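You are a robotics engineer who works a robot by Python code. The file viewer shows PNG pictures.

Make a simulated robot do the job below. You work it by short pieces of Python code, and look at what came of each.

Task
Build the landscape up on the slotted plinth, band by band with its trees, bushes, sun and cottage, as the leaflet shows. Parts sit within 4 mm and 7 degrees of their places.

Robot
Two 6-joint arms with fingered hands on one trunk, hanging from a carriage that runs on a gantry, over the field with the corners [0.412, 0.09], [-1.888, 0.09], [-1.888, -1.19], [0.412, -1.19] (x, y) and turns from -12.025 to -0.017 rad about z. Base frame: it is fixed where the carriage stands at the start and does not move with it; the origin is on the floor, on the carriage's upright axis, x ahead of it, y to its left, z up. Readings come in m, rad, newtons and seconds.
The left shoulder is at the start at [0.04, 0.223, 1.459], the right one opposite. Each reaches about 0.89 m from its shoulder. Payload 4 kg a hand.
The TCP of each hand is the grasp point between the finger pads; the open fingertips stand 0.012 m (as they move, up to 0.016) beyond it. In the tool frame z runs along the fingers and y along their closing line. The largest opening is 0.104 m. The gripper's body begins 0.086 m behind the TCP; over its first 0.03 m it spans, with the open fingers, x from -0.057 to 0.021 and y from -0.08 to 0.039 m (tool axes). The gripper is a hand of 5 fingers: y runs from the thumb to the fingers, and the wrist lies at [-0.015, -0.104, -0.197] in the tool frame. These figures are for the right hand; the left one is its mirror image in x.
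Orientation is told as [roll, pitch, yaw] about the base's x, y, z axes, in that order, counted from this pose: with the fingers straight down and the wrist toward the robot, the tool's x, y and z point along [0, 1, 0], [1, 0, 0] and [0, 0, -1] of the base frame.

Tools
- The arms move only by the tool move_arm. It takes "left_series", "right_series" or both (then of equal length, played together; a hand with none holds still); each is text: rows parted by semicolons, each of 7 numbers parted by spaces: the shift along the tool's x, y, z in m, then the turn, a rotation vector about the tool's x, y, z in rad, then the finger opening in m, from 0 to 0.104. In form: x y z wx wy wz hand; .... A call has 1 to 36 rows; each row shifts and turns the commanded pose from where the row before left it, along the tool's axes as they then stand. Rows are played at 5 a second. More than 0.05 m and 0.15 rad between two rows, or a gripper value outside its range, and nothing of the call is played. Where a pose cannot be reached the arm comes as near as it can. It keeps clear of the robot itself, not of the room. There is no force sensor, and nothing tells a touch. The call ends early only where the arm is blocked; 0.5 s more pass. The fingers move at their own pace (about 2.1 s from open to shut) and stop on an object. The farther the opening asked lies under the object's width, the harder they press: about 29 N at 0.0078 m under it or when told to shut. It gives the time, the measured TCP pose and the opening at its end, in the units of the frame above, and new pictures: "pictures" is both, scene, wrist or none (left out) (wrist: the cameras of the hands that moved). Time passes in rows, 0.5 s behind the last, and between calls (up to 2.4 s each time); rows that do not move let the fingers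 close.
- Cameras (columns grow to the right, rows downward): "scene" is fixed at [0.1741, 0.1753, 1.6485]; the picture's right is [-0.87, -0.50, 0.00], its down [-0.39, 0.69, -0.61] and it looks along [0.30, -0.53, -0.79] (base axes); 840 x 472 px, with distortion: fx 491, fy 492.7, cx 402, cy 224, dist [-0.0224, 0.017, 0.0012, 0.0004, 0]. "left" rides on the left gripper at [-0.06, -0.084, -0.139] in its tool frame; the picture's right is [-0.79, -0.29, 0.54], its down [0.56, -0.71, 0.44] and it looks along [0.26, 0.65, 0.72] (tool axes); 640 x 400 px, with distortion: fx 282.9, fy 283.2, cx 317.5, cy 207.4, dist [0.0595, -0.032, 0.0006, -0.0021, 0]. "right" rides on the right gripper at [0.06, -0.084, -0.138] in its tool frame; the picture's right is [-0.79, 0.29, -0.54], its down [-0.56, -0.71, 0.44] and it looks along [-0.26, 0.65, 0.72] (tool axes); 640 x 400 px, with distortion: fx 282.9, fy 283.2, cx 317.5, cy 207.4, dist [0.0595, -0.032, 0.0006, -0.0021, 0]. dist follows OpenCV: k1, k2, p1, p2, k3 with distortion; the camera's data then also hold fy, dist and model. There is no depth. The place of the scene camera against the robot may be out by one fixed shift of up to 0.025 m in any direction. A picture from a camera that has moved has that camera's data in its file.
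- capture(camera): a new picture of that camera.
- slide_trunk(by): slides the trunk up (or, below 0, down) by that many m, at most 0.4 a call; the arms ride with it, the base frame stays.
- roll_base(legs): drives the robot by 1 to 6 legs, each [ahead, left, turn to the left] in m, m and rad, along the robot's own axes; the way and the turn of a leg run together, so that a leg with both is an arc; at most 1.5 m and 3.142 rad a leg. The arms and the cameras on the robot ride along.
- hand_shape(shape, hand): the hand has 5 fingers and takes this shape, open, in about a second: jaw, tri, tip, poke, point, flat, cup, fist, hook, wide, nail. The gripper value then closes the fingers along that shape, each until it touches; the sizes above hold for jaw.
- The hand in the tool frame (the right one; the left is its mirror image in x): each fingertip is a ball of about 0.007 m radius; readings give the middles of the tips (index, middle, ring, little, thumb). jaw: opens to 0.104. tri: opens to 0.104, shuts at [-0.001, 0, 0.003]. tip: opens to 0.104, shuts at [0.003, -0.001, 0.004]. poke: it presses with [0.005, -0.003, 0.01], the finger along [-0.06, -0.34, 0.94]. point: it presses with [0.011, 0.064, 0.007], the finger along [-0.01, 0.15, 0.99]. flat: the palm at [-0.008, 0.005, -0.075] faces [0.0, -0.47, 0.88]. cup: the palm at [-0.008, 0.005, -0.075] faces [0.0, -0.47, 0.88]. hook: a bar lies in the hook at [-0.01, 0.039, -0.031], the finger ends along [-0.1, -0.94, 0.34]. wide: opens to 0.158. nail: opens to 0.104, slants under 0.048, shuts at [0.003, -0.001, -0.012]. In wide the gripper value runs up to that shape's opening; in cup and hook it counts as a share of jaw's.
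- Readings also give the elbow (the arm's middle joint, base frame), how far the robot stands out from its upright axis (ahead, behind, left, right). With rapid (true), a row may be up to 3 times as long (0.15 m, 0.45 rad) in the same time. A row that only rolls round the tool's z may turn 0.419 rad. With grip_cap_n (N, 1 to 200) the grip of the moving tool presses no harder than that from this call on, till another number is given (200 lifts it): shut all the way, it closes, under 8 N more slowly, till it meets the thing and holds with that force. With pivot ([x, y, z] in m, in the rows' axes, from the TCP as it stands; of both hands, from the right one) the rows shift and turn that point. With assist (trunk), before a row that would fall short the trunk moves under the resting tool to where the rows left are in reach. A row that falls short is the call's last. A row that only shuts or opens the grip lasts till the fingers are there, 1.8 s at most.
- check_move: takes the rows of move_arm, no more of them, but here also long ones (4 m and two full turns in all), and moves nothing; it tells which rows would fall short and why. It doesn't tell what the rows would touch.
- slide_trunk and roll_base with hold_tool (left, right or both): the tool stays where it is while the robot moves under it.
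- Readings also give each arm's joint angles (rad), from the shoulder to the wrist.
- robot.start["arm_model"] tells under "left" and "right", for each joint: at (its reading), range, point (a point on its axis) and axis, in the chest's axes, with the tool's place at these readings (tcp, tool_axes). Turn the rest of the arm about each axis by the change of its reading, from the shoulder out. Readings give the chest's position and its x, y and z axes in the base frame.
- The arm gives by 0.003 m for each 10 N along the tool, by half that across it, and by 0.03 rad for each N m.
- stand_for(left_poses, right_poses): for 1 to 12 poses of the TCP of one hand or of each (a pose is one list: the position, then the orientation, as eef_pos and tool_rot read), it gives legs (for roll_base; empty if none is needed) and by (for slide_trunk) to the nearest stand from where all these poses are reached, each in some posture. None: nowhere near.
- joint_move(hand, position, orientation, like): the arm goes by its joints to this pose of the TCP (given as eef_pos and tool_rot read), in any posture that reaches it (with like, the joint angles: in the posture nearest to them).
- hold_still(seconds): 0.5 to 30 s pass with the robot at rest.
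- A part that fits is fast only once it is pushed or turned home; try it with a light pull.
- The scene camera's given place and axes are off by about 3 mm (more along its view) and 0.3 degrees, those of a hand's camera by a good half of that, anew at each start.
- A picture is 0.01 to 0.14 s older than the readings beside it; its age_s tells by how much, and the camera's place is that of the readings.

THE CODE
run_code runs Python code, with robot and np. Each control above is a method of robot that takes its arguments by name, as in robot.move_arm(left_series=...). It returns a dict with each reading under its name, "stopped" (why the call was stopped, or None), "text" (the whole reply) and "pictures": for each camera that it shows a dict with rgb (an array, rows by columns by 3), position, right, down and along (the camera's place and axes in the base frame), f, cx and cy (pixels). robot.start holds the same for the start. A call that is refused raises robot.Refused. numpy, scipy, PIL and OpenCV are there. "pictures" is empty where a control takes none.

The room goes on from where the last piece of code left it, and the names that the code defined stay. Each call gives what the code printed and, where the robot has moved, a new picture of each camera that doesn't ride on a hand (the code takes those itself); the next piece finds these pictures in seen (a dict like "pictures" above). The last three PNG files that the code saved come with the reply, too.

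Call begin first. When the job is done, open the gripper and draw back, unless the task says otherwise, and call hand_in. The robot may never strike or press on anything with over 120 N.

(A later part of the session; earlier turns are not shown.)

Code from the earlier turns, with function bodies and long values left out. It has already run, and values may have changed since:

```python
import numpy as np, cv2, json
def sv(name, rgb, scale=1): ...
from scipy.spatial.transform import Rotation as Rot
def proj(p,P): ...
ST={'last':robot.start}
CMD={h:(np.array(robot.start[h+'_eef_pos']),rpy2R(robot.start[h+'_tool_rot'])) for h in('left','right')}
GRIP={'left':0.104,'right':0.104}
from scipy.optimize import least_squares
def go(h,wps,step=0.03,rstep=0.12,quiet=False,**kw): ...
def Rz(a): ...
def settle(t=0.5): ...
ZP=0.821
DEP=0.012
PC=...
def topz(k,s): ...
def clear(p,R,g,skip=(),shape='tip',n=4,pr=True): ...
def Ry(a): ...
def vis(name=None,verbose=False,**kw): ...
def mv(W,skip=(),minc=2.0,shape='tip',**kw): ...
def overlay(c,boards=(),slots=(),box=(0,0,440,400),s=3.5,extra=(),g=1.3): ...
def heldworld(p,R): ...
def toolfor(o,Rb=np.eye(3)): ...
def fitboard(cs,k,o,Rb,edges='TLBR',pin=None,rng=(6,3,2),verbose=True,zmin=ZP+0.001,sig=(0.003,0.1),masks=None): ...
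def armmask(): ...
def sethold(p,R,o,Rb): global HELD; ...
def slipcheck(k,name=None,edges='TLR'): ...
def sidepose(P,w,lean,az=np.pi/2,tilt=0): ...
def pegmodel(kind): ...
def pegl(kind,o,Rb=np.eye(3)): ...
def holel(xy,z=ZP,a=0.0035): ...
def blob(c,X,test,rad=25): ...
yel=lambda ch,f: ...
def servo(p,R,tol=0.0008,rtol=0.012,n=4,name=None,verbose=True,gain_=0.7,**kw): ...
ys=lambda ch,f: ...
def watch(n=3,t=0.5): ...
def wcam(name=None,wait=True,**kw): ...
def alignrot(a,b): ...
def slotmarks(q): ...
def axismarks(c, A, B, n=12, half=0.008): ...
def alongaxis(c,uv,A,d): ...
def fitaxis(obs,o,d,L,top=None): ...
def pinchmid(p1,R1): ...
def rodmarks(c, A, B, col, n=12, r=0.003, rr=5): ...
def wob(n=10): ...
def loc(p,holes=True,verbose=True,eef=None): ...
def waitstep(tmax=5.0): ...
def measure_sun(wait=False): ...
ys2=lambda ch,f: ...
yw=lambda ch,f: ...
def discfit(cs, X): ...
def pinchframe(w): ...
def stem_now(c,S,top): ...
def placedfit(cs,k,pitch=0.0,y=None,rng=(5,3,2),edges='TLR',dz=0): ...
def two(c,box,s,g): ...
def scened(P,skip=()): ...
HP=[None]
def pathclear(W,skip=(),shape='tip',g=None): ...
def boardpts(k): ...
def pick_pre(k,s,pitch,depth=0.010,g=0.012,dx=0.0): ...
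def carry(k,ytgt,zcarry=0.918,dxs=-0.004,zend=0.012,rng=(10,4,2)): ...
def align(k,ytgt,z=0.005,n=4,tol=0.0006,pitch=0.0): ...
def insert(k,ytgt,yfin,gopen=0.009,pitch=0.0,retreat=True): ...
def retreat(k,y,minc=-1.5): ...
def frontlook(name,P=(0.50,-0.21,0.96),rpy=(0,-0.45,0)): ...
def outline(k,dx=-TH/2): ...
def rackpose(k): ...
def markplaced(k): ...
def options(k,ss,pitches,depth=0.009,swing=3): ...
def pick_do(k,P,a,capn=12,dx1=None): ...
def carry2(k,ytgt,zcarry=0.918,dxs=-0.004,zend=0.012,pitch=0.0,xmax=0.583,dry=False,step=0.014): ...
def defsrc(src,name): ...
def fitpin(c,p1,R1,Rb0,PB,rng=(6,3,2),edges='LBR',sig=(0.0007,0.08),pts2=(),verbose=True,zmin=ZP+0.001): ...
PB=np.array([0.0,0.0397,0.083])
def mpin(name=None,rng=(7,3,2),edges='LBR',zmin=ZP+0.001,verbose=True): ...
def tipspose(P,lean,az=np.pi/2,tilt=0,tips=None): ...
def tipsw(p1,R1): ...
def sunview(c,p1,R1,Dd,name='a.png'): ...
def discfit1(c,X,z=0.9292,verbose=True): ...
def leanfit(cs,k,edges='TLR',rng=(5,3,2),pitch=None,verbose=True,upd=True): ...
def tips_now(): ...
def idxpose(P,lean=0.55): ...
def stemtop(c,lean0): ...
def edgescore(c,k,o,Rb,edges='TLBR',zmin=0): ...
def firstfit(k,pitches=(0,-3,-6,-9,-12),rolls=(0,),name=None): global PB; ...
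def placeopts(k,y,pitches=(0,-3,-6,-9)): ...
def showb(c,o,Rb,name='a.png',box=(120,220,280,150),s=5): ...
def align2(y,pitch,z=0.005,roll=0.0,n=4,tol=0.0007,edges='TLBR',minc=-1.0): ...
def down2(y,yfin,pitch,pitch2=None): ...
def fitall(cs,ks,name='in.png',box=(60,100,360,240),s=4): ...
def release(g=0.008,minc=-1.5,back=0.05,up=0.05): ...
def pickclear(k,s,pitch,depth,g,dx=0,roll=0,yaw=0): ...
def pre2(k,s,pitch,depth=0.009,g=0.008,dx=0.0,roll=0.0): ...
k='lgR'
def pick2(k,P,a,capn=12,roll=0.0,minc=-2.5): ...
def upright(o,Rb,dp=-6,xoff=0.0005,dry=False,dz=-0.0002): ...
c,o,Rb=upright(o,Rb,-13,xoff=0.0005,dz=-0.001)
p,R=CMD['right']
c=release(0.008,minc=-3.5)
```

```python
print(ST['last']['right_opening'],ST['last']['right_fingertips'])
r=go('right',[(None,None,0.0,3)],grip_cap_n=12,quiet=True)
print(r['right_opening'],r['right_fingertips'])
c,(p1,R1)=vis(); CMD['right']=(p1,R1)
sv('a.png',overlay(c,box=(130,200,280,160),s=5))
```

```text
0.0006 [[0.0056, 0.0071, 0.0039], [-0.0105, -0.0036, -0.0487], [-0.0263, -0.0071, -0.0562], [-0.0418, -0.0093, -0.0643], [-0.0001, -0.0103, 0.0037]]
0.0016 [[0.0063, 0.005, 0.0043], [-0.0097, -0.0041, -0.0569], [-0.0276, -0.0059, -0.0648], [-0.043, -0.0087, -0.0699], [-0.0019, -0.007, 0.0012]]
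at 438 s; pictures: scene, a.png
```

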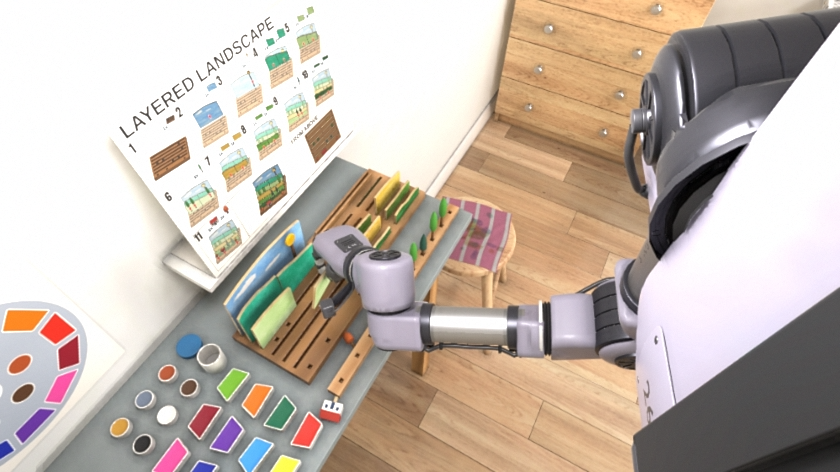

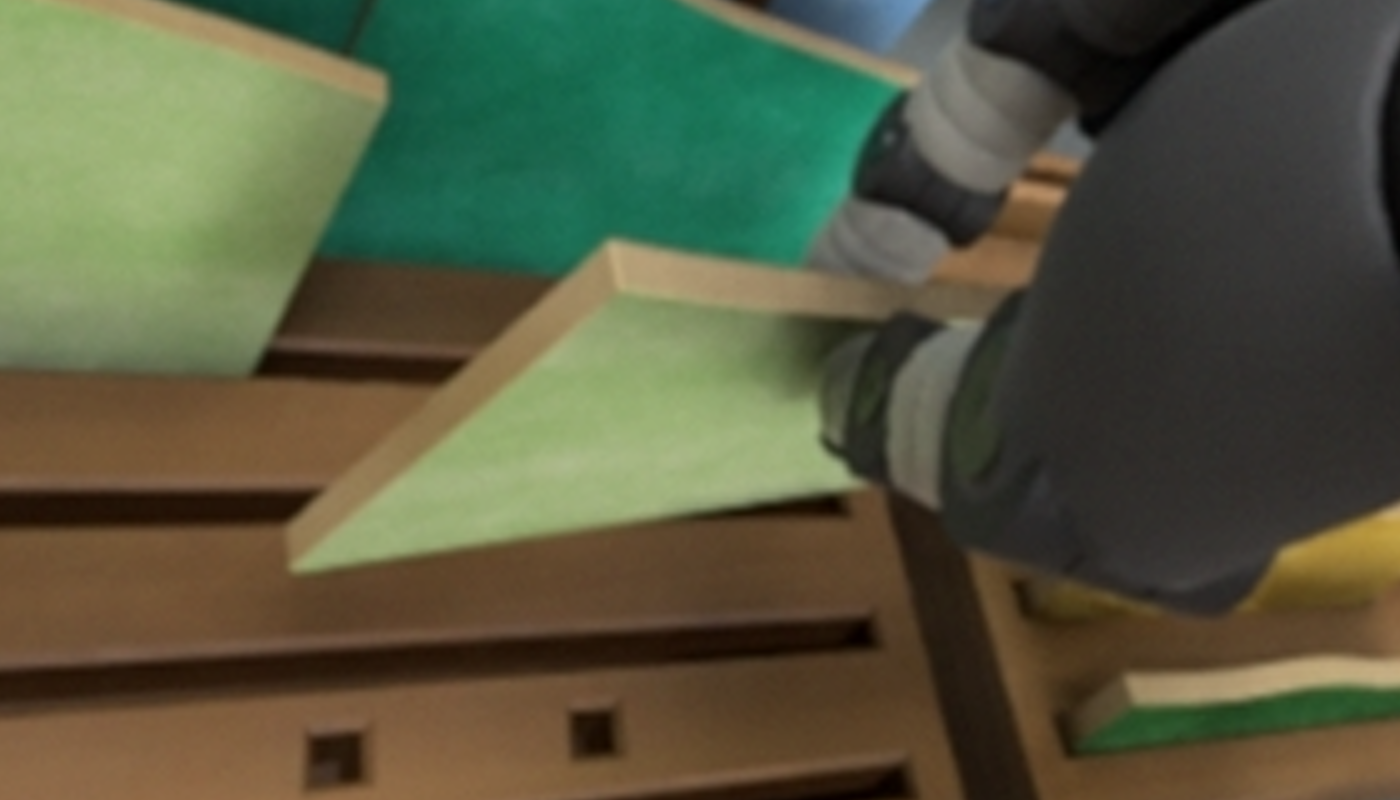

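```python
def cornerfit(c,p1,R1,uv,PB0,Rg=np.eye(3)):
    O=outline(k); pm=pinchmid(p1,R1)
    def f(x):
        Rb_=Rot.from_rotvec(x[3:]).as_matrix()@Rg; pb=PB0+x[:3]; o_=pm-Rb_@pb
        return np.r_[np.concatenate([proj(c,o_+Rb_@O[i])[0]-u for i,u in uv.items()]),x[:3]/[0.0007,0.002,0.002],x[3:]/0.3]
    s=least_squares(f,np.zeros(6),x_scale=[1e-3]*3+[1e-2]*3); Rb_=Rot.from_rotvec(s.x[3:]).as_matrix()@Rg; pb=PB0+s.x[:3]
    print('cornerfit',np.round(s.fun,1),pb,np.degrees(Rot.from_matrix(Rb_).as_euler('xyz'))); return pm-Rb_@pb,Rb_
o,Rb=cornerfit(c,p1,R1,{0:np.array([621,292])/5+[130,200]-0.4,12:np.array([293,574])/5+[130,200]-0.4},PB)
pm=pinchmid(p1,R1); o,Rb=fitboard([c],k,o,Rb,pin=pm,rng=(8,4,2),sig=(0.001,0.1)); print(Rb.T@(pm-o)); PB=Rb.T@(pm-o)
sethold(p1,R1,o,Rb); PC[k]['pos']=None; HP[0]=boardpts(k); print(boardpts(k)[0].min(0),boardpts(k)[0].max(0))
showb(c,o,Rb); placeopts(k,-0.162)
```

```text
cornerfit [ 0.  -0.   0.   0.   0.  -0.2  0.1  0.2 -0.5  0.6] [-0.0001  0.0043  0.0573] [ 3.3401 -9.702  10.3748]
  fit lgR {'T': (5, 0.09), 'L': (22, 0.0), 'B': (22, -0.03), 'R': (0, None)} out 0
  bottom [ 0.5296 -0.1561  0.854 ] rpy deg [ 4.3 -9.7  9. ] shift [-0.9  0.6 -0.9]
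[0.0008 0.0038 0.0582]
[ 0.     -0.0497  0.    ] [0.     0.0497 0.0763]
0 [((2.0, 'tealR', 'index0'), -1.1), ((-0.1, 'tealR', 'index1'), -3.0), ((-1.9, 'tealR', 'index1'), -4.4)]
-3 [((5.7, 'tealR', 'index0'), 2.6), ((4.0, 'tealR', 'index1'), 0.8), ((2.5, 'tealR', 'index1'), -0.3)]
-6 [((9.4, 'tealR', 'index0'), 6.2), ((8.1, 'tealR', 'index1'), 4.7), ((7.0, 'tealR', 'index1'), 4.0)]
-9 [((13.1, 'tealR', 'index0'), 9.8), ((12.2, 'tealR', 'index1'), 8.6), ((11.4, 'tealR', 'index1'), 8.2)]
at 438 s; pictures: a.png
```

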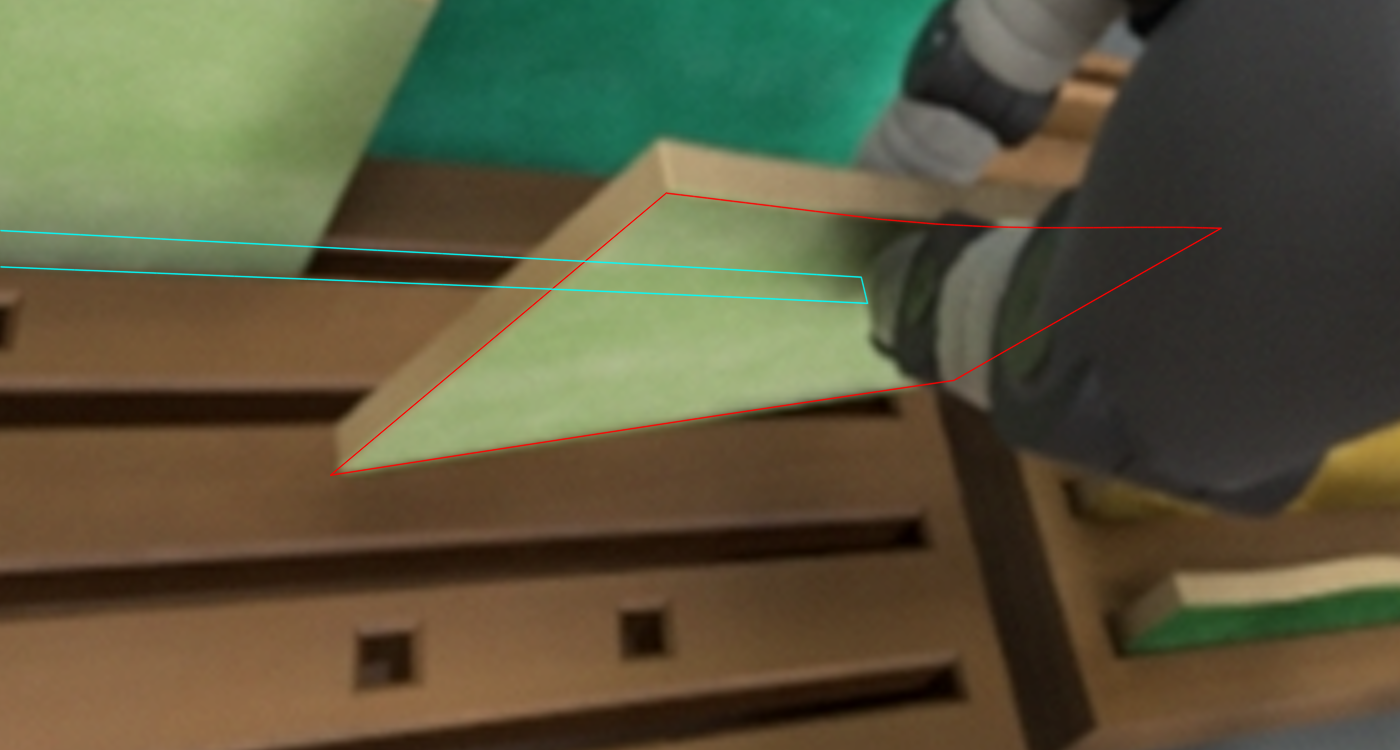

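```python
for i in range(3):
    r=settle(1.5); print(r['right_fingertips'][0],r['right_fingertips'][4])
def refit(rng=(6,3,2),edges='TLBR'):
    c,(p1,R1)=vis(); o0,Rb0=heldworld(p1,R1); pm=pinchmid(p1,R1); best=None
    for ya,pt in ((0,0),(-5,0),(5,0),(-10,0),(0,4),(0,-4),(-5,4)):
        Rg=Rz(np.radians(ya))@Ry(np.radians(pt))@Rb0
        try: o,Rb=fitboard([c],k,pm-Rg@PB,Rg,pin=pm,rng=rng,sig=(0.0007,0.08),verbose=False,edges=edges)
        except ValueError: continue
        sc_=edgescore(c,k,o,Rb,edges)
        if best is None or sc_>best[0]+2: best=(sc_,o,Rb)
    sc_,o,Rb=best; print('score',sc_,'bottom',o,np.round(np.degrees(Rot.from_matrix(Rb).as_euler('xyz')),1)); sethold(p1,R1,o,Rb); CMD['right']=(p1,R1); showb(c,o,Rb); return c,o,Rb
c,o,Rb=refit()
Rt=Ry(np.radians(-3.5))
mv([toolfor([0.556,-0.166,0.85],Rt),toolfor([0.560,-0.166,ZP+0.012],Rt)],step=0.01,quiet=True)
c,o,Rb=refit()
```

```text
[0.0063, 0.0045, 0.0028] [-0.0012, -0.0077, 0.0036]
[0.0063, 0.0045, 0.0028] [0.0004, -0.0081, 0.0026]
[0.0063, 0.0045, 0.0028] [0.0004, -0.0081, 0.0026]
score 35 bottom [ 0.5329 -0.1533  0.8547] [  7.2 -13.3   1. ]
path clearance (6.8, 'lgL', 'held')
score 37 bottom [ 0.5605 -0.1651  0.834 ] [ 0.4 -3.7 -0.6]
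at 446 s; pictures: scene, a.png
```

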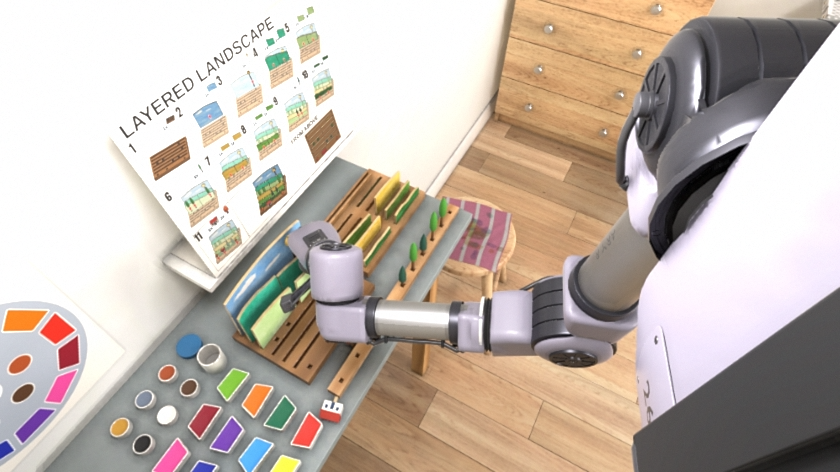

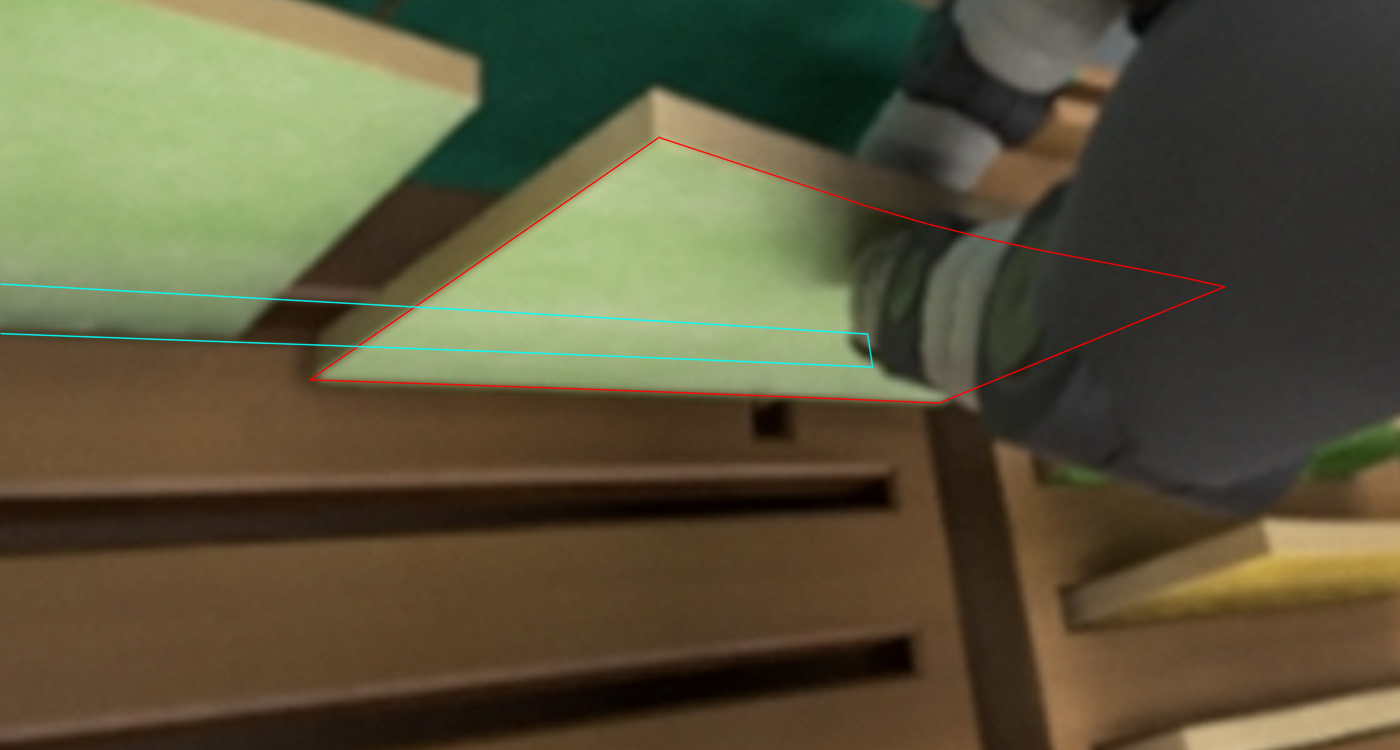

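```python
placeopts(k,-0.162,(-3,-4.5,-6))
c,o,Rb=align2(-0.165,-4.5,z=0.006,tol=0.001,n=3)
```

```text
-3 [((3.9, 'tealR', 'index0'), 0.4), ((1.7, 'tealR', 'index1'), -1.8), ((-0.0, 'tealR', 'index1'), -3.8)]
-4.5 [((5.8, 'tealR', 'index0'), 2.3), ((3.7, 'tealR', 'index1'), 0.3), ((2.2, 'tealR', 'index1'), -1.5)]
-6 [((7.7, 'tealR', 'index0'), 4.1), ((5.8, 'tealR', 'index1'), 2.3), ((4.3, 'tealR', 'index1'), 0.7)]
  BL [ 0.5609 -0.1156  0.8343] BR [ 0.5599 -0.215   0.8336] lag [-0.1 -0.1 -0. ] thumb [0.0004, -0.0081, 0.0026]
  err mm [-10.2  -0.3   7. ] deg [ 0.4  0.8 -0.6]
  clearance (1.2, 'lgL', 'held')
  BL [ 0.5702 -0.1154  0.8273] BR [ 0.57   -0.2148  0.8271] lag [-0.4 -0.4  0.2] thumb [0.0004, -0.0081, 0.0026]
  err mm [-0.5 -0.1  0.2] deg [ 0.2  0.2 -0.1]
at 448 s; pictures: scene, a.png
```

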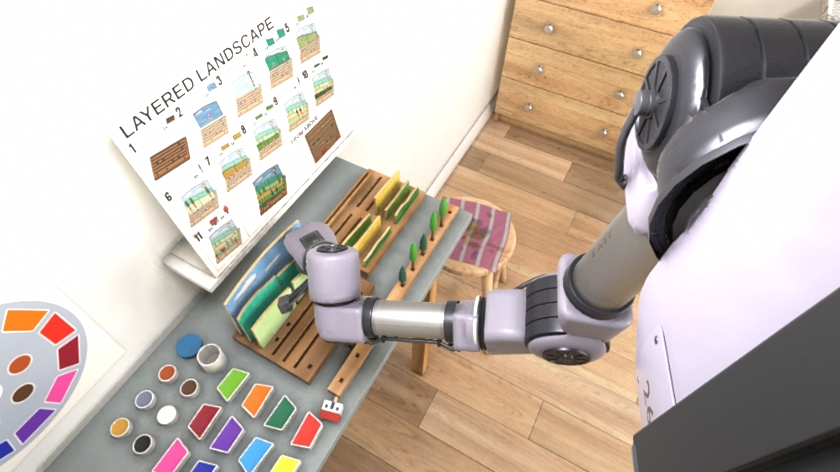

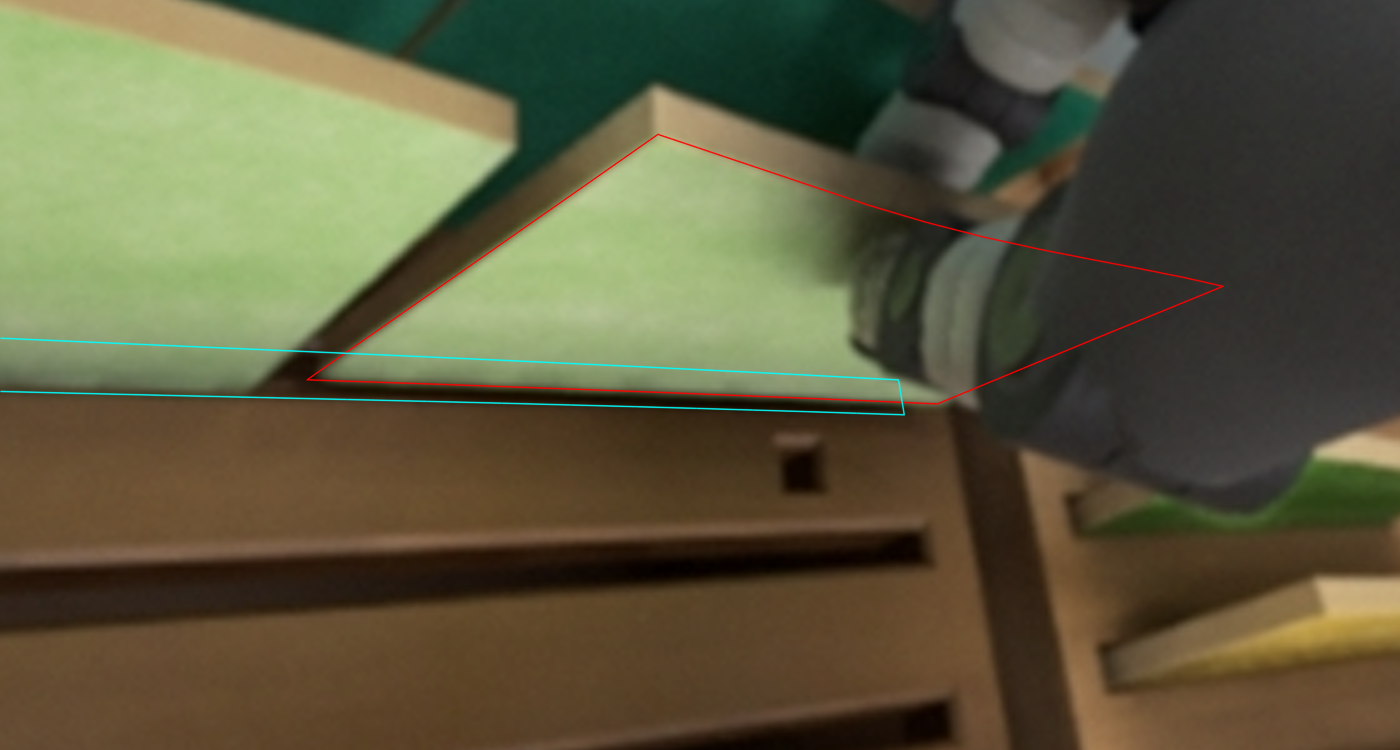

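```python
go('right',[toolfor([0.5705,-0.1617,ZP+0.0045],Ry(np.radians(-4.5)))+(None,3)],quiet=True)
c,o,Rb=down2(-0.1617,-0.162,-4.5,-3.5)
```

```text
fit lgR {'T': (6, 0.04), 'L': (11, -0.01), 'R': (0, None)} out 0
  bottom [ 0.5714 -0.1612  0.8161] rpy deg [-0.1 -5.1  0.2] shift [0.  0.1 0.1]
  lag [ 0.2  0.5 -0. ] slip [ 0.3 -0.1  0.2]
  fit lgR {'T': (6, -0.06), 'L': (13, 0.0), 'R': (0, None)} out 0
  bottom [ 0.5714 -0.1625  0.8101] rpy deg [-0.1 -3.2  0. ] shift [ 0.1 -0.   0.6]
  lag [ 1.  -0.4  1. ] slip [-0.4 -0.1  0.5]
at 452 s; pictures: scene, a.png
```

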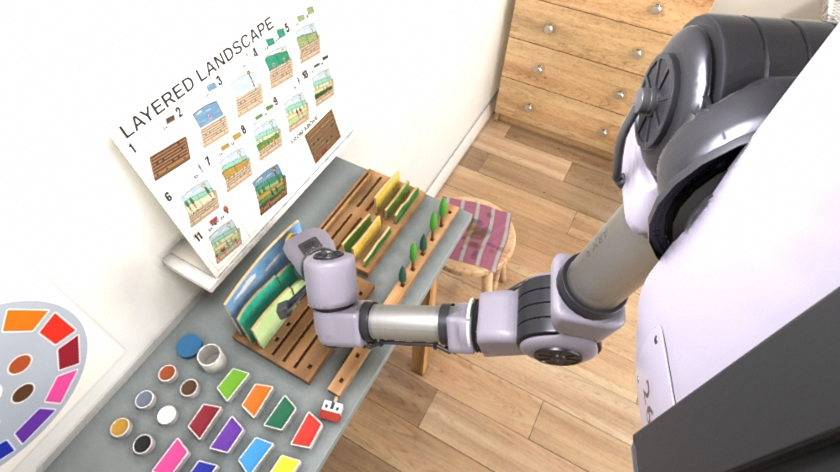

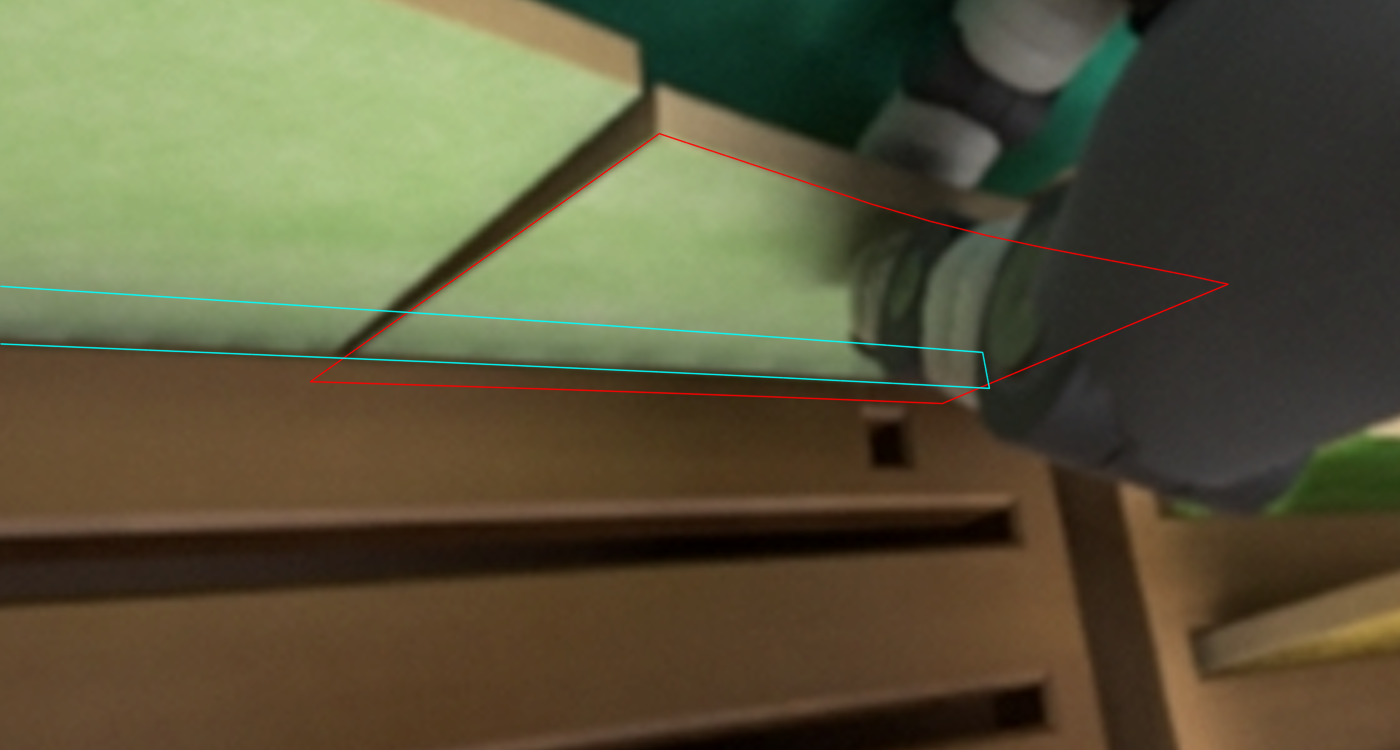

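```python
def sepnow(): t=tips_now(); return float(np.linalg.norm(t[0]-t[4]))
def release(g=None,minc=-3.0,back=0.05,up=0.05,dx0=0.0,ycur=None):
    op=ST['last']['right_opening']; g=max(0.009,op+0.0065) if g is None else g; print('reading',op,'sep',round(sepnow(),4),'open to',g)
    p,R=CMD['right']; go('right',[(p+[dx0,0,0],None,g,5)],quiet=True); HP[0]=None
    c,(p1,R1)=vis(); CMD['right']=(p1,R1); x=PC[k]['dest'][0]; print('sep',round(sepnow(),4),'tips',tipsw(p1,R1),ST['last']['right_opening'])
    if sepnow()<0.0215: raise RuntimeError('not open enough')
    o,Rb=leanfit([c],k); pm=pinchmid(p1,R1); dx=np.clip(x+PC[k]['lean']*(pm[2]-0.815)+0.0005-pm[0],-0.002,0.002)
    mv([(p1+[dx,0,0.001],None,None,2),(p1+[dx,0,0.006],None,None,2)],skip=[k],minc=minc,quiet=True)
    c,(p2,R2)=vis(); o,Rb=fitboard([c],k,o,Rb,edges='TLR',pin=np.array([x,o[1],0.815]),rng=(8,4,2),zmin=ZP+0.003,sigv=(0.0001,0.0005,0.005,0.001,0.01,0.001))
    if o[2]>ZP-DEP+0.003: showb(c,o,Rb); raise RuntimeError('came along')
    mv([(p1+[dx-0.001,0,0.016],None,None,2),(p1+[dx-0.002,0,0.024],None,None,2)],skip=[k],minc=minc,quiet=True)
    mv([(p1+[-back,0,up],None)],minc=minc,step=0.015,quiet=True)
    c=wcam(k+'_in',verbose=False)
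    fitall([c],[kk for kk in PC if 'dz' in PC[kk] and PC[kk]['pos'] is not None and abs(PC[kk]['pos'][0]-x)<0.03]); return c
c,o,Rb=upright(o,Rb,-9,xoff=-0.001,dz=-0.001)
c=release(dx0=-0.0005)
```

```text
dx 1.4 [(2.4, 'tealR', 'index1'), (14.4, 'sun', 'middle1')] [(-1.0, 'tealR', 'index1'), (12.4, 'sun', 'index2')]
lag [0.1 0.2 0.6]
  fit lgR {'T': (5, -0.21), 'L': (0, None), 'R': (0, None)} out 1
  bottom [ 0.5706 -0.1625  0.809 ] rpy deg [-0. -0.  0.] shift [ 0. -0.  0.]
reading 0.0021 sep 0.0146 open to 0.009
sep 0.0239 tips [[ 0.5823 -0.1613  0.8687]
 [ 0.5599 -0.1556  0.8622]] 0.0102
  fit lgR {'T': (5, 0.0), 'L': (13, -0.02), 'R': (0, None)} out 0
  bottom [ 0.5709 -0.1623  0.8091] rpy deg [ 0.  -2.8 -0. ] shift [0.  0.1 0. ]
path clearance (0.3, 'tealR', 'index1')
  fit lgR {'T': (7, 0.03), 'L': (13, 0.01), 'R': (0, None)} out 0
  bottom [ 0.5709 -0.1623  0.8093] rpy deg [ 0.  -2.9 -0. ] shift [0.  0.  0.3]
path clearance (2.7, 'tealR', 'index0')
path clearance (9.3, 'lgR', 'thumb0')
  fit tealL {'T': (16, 0.11), 'L': (0, None), 'R': (3, -0.2)} out 7
  bottom [ 0.5942 -0.0625  0.8092] rpy deg [0.  2.4 0. ] shift [ 0.  -0.6  0.2]
  fit tealR {'T': (27, 0.05), 'L': (3, 0.13), 'R': (0, None)} out 0
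  bottom [ 0.5941 -0.1625  0.809 ] rpy deg [ 0.   3.2 -0. ] shift [-0.  -0.3  0. ]
  fit lgL {'T': (23, 0.13), 'L': (0, None), 'R': (8, 0.0)} out 2
  bottom [ 0.5706 -0.0616  0.809 ] rpy deg [ 0. -0. -0.] shift [0.  0.4 0. ]
  fit lgR {'T': (10, -0.46), 'L': (0, None), 'R': (4, -0.04)} out 12
  bottom [ 0.5708 -0.1624  0.809 ] rpy deg [-0.  -1.9  0. ] shift [0.  0.1 0. ]
at 461 s; pictures: scene, a.png, in.png
```

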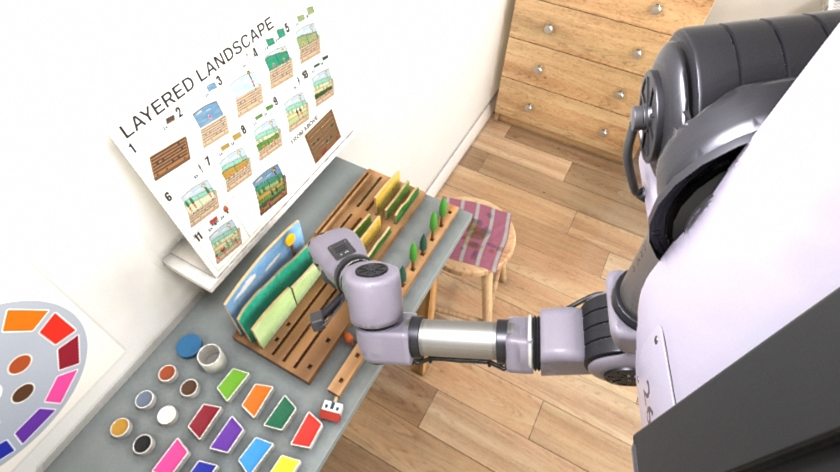

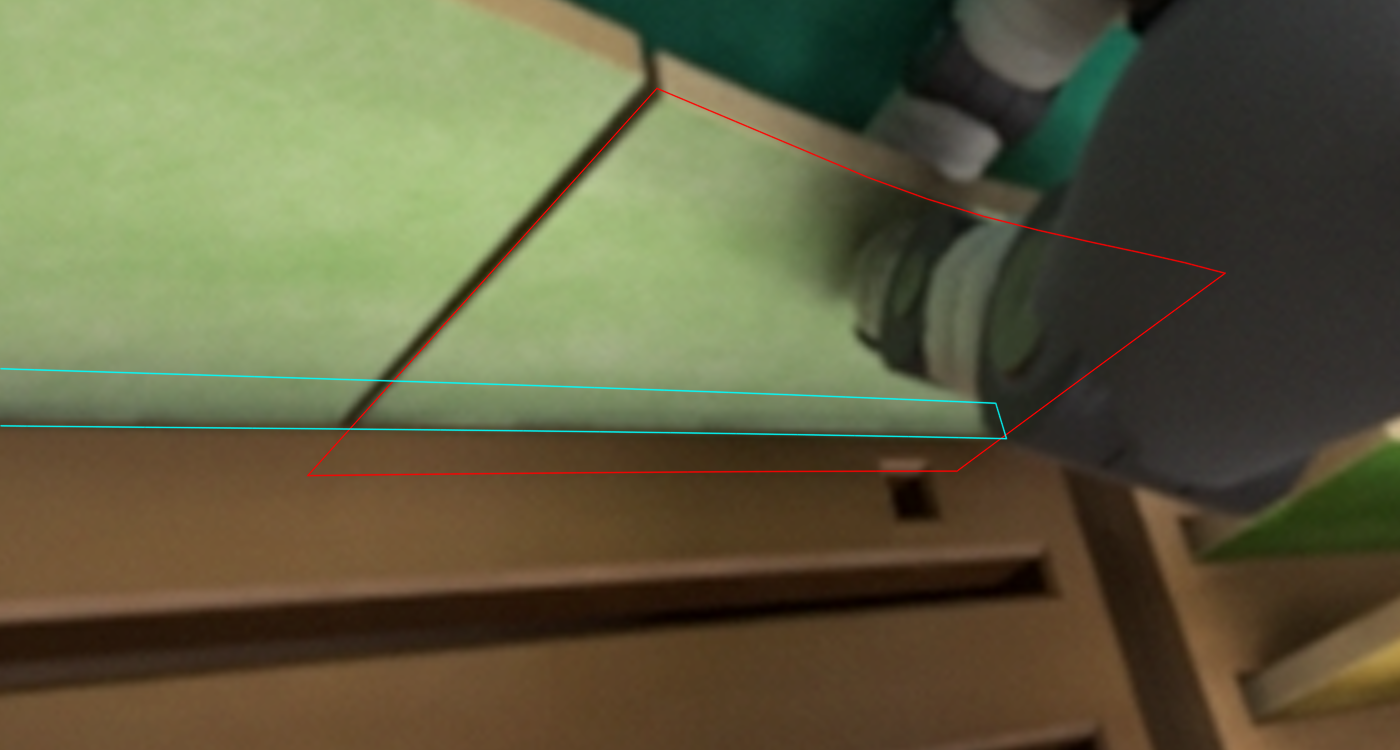

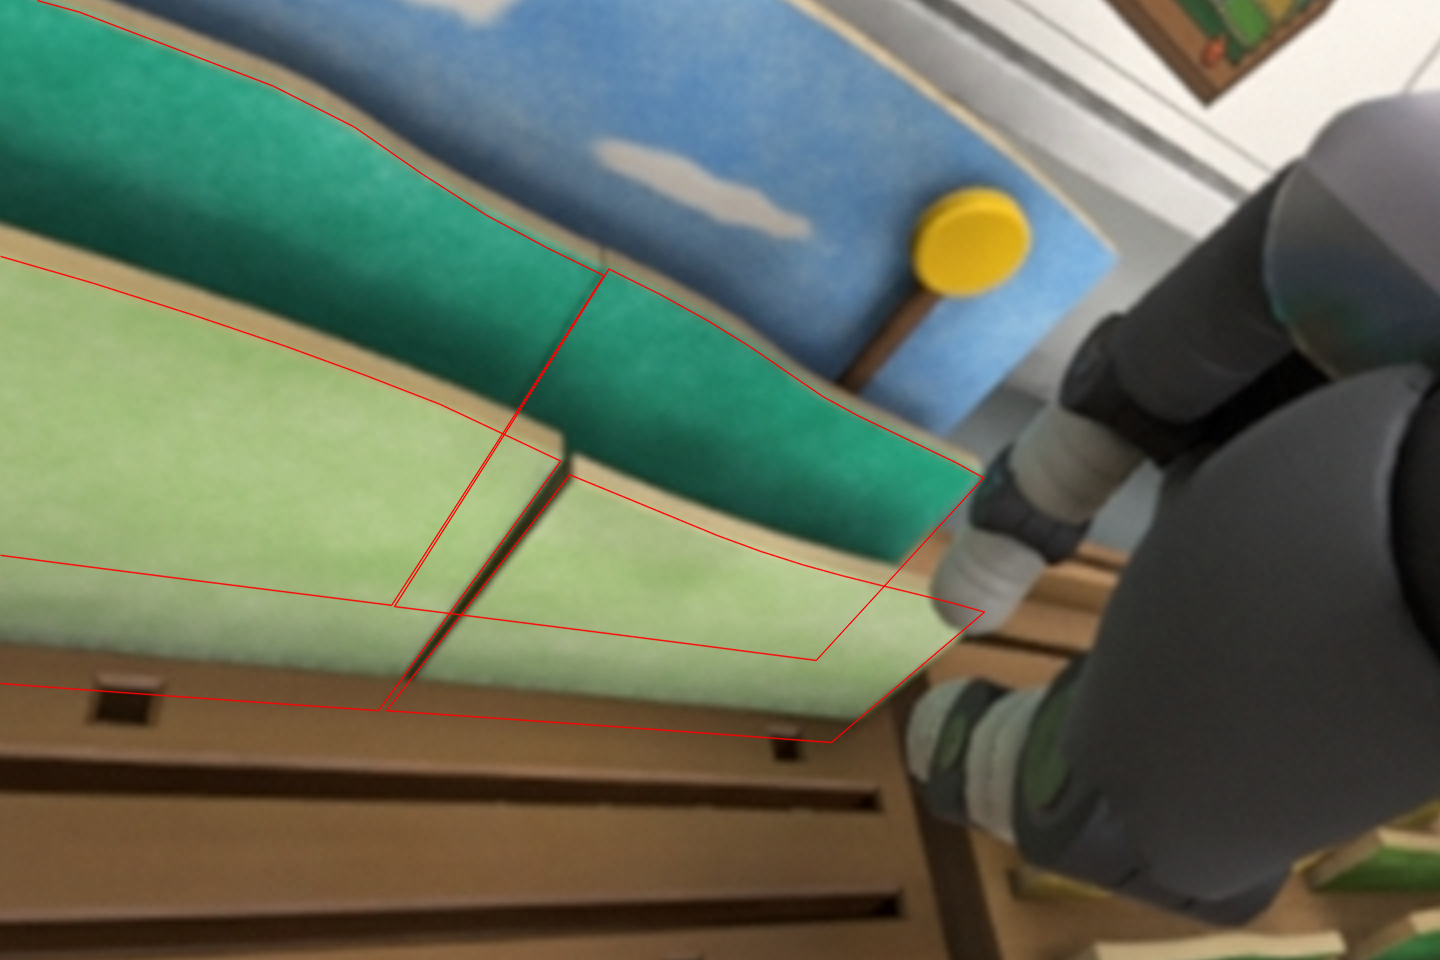

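```python
def topdrag(k,s,lean=0.55,press=0.0012,bias=0.0008,zs=None,goal=0.0,dry=False,az=np.pi/2):
    v=PC[k]; T=tips_now(); h=sepnow()/2; y=v['pos'][1]+s; sg=1 if az>0 else -1
    zi=float(topz(k,s+sg*h))+0.0076; zth=float(topz(k,s-sg*h))+0.0093; zc=max(zi,zth); xs=v['pos'][0]+v['lean']*(zc-0.008-0.815); xg=v['pos'][0]+goal*(zc-0.008-0.815)
    f=lambda x,z:tipspose([x,y,z],lean,az=az,tips=T)
    print(k,'contact z',round(zc,4),'x',round(xs,4),'clear',clear(*f(xs,zc-press),GRIP['right'],skip=[k],pr=False)[:2],clear(*f(xg,zc-press),GRIP['right'],skip=[k],pr=False)[:2])
    if dry: return
    p,R=CMD['right']; zs=zc+0.02 if zs is None else zs
    mv([(np.array([p[0],p[1],max(p[2],zs)]),None),f(xs-0.004,zs),f(xs,zc+0.004)],step=0.012,quiet=True,minc=1.0)
    c=servo(*f(xs,zc+0.004),tol=0.001,n=2,verbose=False); p,R=CMD['right']; e=f(xs,zc-press)[0]-p; t0=tips_now()
    go('right',[(p+e,None,None,4)],quiet=True); c,(p1,R1)=vis(); print(' lag',np.round((p1-CMD['right'][0])*1000,1),'tips moved',np.round(np.linalg.norm((tips_now()-t0)[[0,4]],axis=1)*1000,1))
    p,R=CMD['right']; d=xg-xs; d=np.sign(d)*max(abs(d)-bias,0)
    go('right',[(p+[d,0,0],None,None,6)],quiet=True); c,(p1,R1)=vis(); lag=p1-CMD['right'][0]; print(' lag',np.round(lag*1000,1))
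    p,R=CMD['right']; go('right',[(p+[0.7*lag[0],0.5*lag[1],0.003],None,None,4),(p+[0.7*lag[0],0.5*lag[1],0.016],None,None,3)],quiet=True)
    c,(p1,R1)=vis(); v['lean']=(v['lean']+goal)/2; o,Rb=leanfit([c],k,rng=(8,4,2)); sv('a.png',overlay(c,[(k,o,Rb)],box=(130,100,280,280),s=3.5)); return c
topdrag('tealL',0.0,dry=True); topdrag('tealR',0.025,dry=True); topdrag('lgR',0.02,dry=True); topdrag('tealR',0.03,lean=0.7,dry=True);topdrag('lgR',0.025,lean=0.7,dry=True)
```

```text
tealL contact z 0.9209 x 0.5986 clear [(5.9, 'sky', 'thumb0'), (26.3, 'lgL', 'index0')] [(10.0, 'sky', 'thumb0'), (23.3, 'lgL', 'index0')]
tealR contact z 0.9083 x 0.5991 clear [(-1.7, 'sky', 'ring1'), (6.8, 'tealL', 'index0')] [(1.4, 'sky', 'ring1'), (7.0, 'tealL', 'index0')]
lgR contact z 0.8884 x 0.5685 clear [(9.8, 'lgL', 'index0'), (16.3, 'sky', 'little1')] [(9.6, 'lgL', 'index0'), (14.1, 'sky', 'little1')]
tealR contact z 0.9092 x 0.5991 clear [(2.9, 'tealL', 'index0'), (4.9, 'sky', 'ring1')] [(3.0, 'tealL', 'index0'), (9.0, 'sky', 'ring1')]
lgR contact z 0.8897 x 0.5684 clear [(5.9, 'lgL', 'index0'), (18.5, 'tealR', 'thumb0')] [(5.7, 'lgL', 'index0'), (16.4, 'tealR', 'thumb0')]
at 461 s; pictures: none, as the robot has not moved
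```

```python
p,R=CMD['right']; T=tips_now()
mv([(p+[0,0,0.045],None),tipspose([0.56,-0.11,0.965],0.7,tips=T)],step=0.015,quiet=True)
c=topdrag('tealL',0.0,lean=0.7,zs=0.945)
```

```text
path clearance (44.9, 'sky', 'thumb0')
tealL contact z 0.9209 x 0.5986 clear [(5.8, 'sky', 'thumb0'), (26.4, 'lgL', 'index0')] [(9.9, 'sky', 'thumb0'), (23.4, 'lgL', 'index0')]
path clearance (3.8, 'tealL', 'index0')
 lag [ 0.5 -0.7  2.1] tips moved [0. 0.]
 lag [ 0.3 -0.5  2.4]
  fit tealL {'T': (18, 0.1), 'L': (5, 0.11), 'R': (10, 0.08)} out 10
  bottom [ 0.5944 -0.0616  0.809 ] rpy deg [-0.   0.7  0. ] shift [ 0.   0.3 -0. ]
at 476 s; pictures: scene, a.png
```

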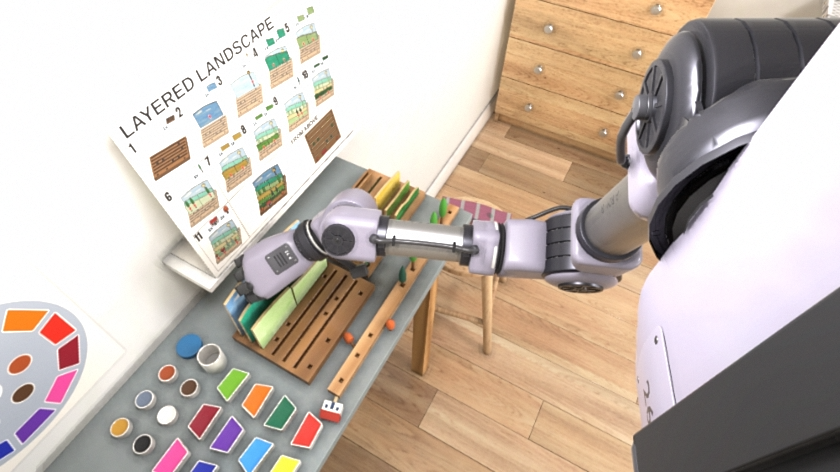

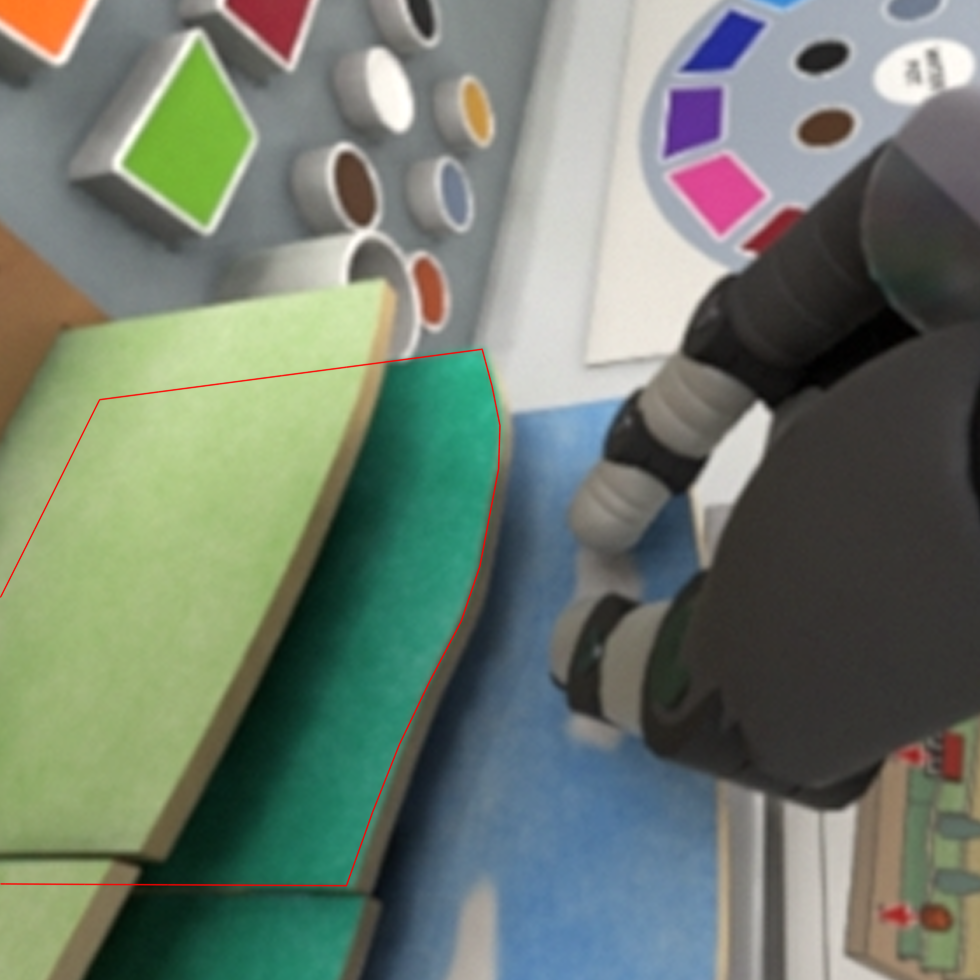

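```python
topdrag('tealR',0.024,lean=0.75,dry=True)
c=topdrag('tealR',0.024,lean=0.75,press=0.0007,zs=0.935)
leanfit([c],'lgR')
c=topdrag('lgR',0.018,lean=0.75,press=0.0007,zs=0.922)
```

```text
tealR contact z 0.9081 x 0.5991 clear [(5.6, 'sky', 'thumb0'), (7.3, 'tealL', 'index0')] [(7.4, 'tealL', 'index0'), (10.2, 'sky', 'thumb0')]
tealR contact z 0.9081 x 0.5991 clear [(5.5, 'sky', 'thumb0'), (7.6, 'tealL', 'index0')] [(7.6, 'tealL', 'index0'), (10.2, 'sky', 'thumb0')]
path clearance (3.7, 'tealR', 'index0')
 lag [1.1 1.1 2.7] tips moved [1.9 0. ]
 lag [1.  0.6 2.9]
  fit tealR {'T': (26, -0.1), 'L': (11, 0.02), 'R': (0, None)} out 0
  bottom [ 0.5943 -0.1619  0.8092] rpy deg [-0.  1. -0.] shift [0.  0.3 0.2]
  fit lgR {'T': (21, -0.08), 'L': (0, None), 'R': (0, None)} out 6
  bottom [ 0.5707 -0.1622  0.8092] rpy deg [-0.  -1.3  0. ] shift [0.  0.3 0.2]
lgR contact z 0.8879 x 0.5691 clear [(11.4, 'lgL', 'index0'), (15.1, 'tealR', 'thumb0')] [(11.1, 'lgL', 'index0'), (13.6, 'tealR', 'thumb0')]
path clearance (3.8, 'lgR', 'index0')
 lag [ 0.9 -1.2  0.6] tips moved [0. 0.]
 lag [ 1.1 -0.   0.6]
  fit lgR {'T': (21, -0.1), 'L': (0, None), 'R': (0, None)} out 5
  bottom [ 0.5707 -0.1622  0.8092] rpy deg [-0.  -1.3  0. ] shift [0.  0.3 0.2]
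at 497 s; pictures: scene, a.png
```

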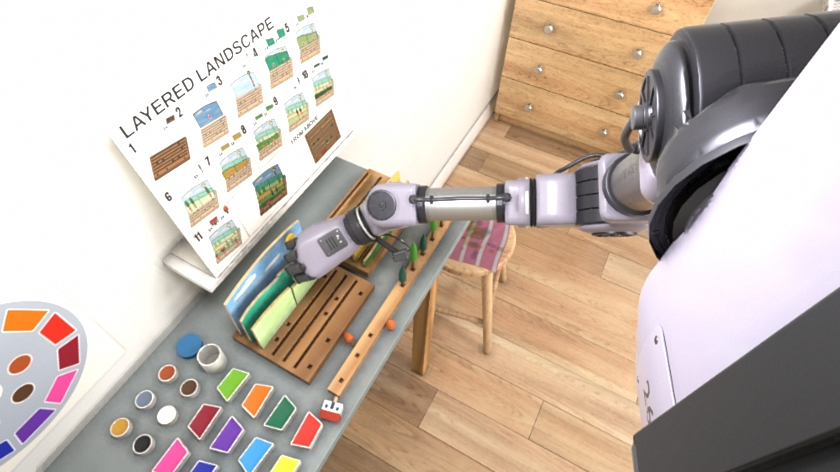

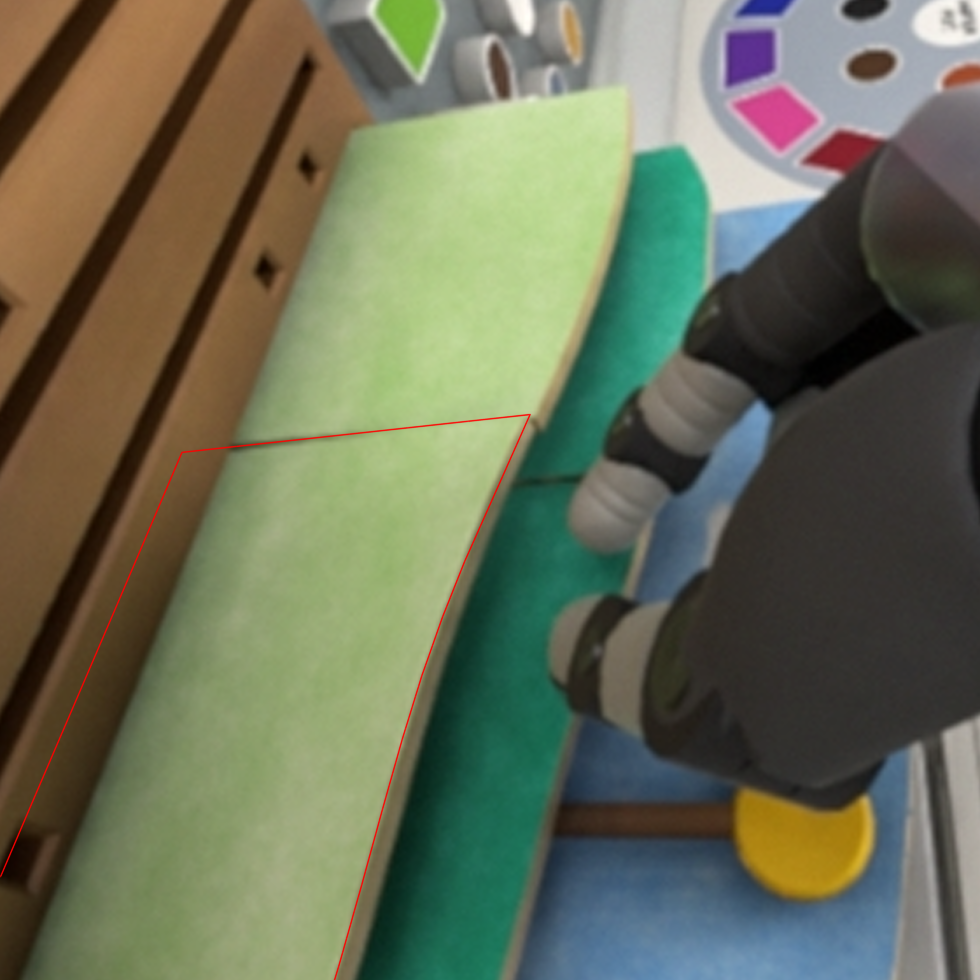

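```python
p,R=CMD['right']; mv([(p+[-0.01,0,0.03],None),(p+[-0.04,0,0.06],None)],step=0.015,quiet=True)
print(ST['last']['text'])
```

```text
path clearance (18.5, 'tealR', 'index0')
time: 498.7
left_eef_pos: [0.1005, 0.3764, 0.9193]
left_tool_rot: [-0.035, 0.072, 0.071]
left_opening: 0.0094
left_shape: jaw
left_fingertips: [[-0.0074, 0.012, 0.0053], [0.01, 0.0119, 0.0038], [0.0264, 0.0118, 0.0002], [0.0457, 0.0143, -0.0121], [0.0006, -0.0131, 0.0032]]
left_joint angles: [-0.798, 0.07, 0.0, 2.258, 0.243, -0.911, -0.3]
left_elbow: [-0.2574, 0.239, 1.1982]
right_eef_pos: [0.5319, -0.1464, 0.9667]
right_tool_rot: [-0.73, -0.197, 1.426]
right_opening: 0.0109
right_shape: tip
right_fingertips: [[0.006, 0.0114, 0.0035], [-0.0102, -0.0027, -0.0474], [-0.0266, -0.0069, -0.056], [-0.0417, -0.0097, -0.0628], [0.0004, -0.0116, 0.0024]]
right_joint angles: [-0.447, 0.689, 0.0, 1.92, 1.141, -0.372, -1.419]
right_elbow: [0.105, -0.3583, 1.2071]
right joints allow a turn about the tool's z of: [0.524, -1.92]
trunk travel left (down, up): [-0.713, 0.087]
robot x, y, heading: [-0.0033, 0.0679, 0.353]
stands out: [0.446, 0.251, 0.339, 0.516]
chest position: [-0.002, 0.0705, 1.46]
chest axes: [[0.9388, 0.3445, 0.0], [-0.3445, 0.9388, 0.0], [0.0, -0.0001, 1.0]]
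at 499 s; pictures: scene
```

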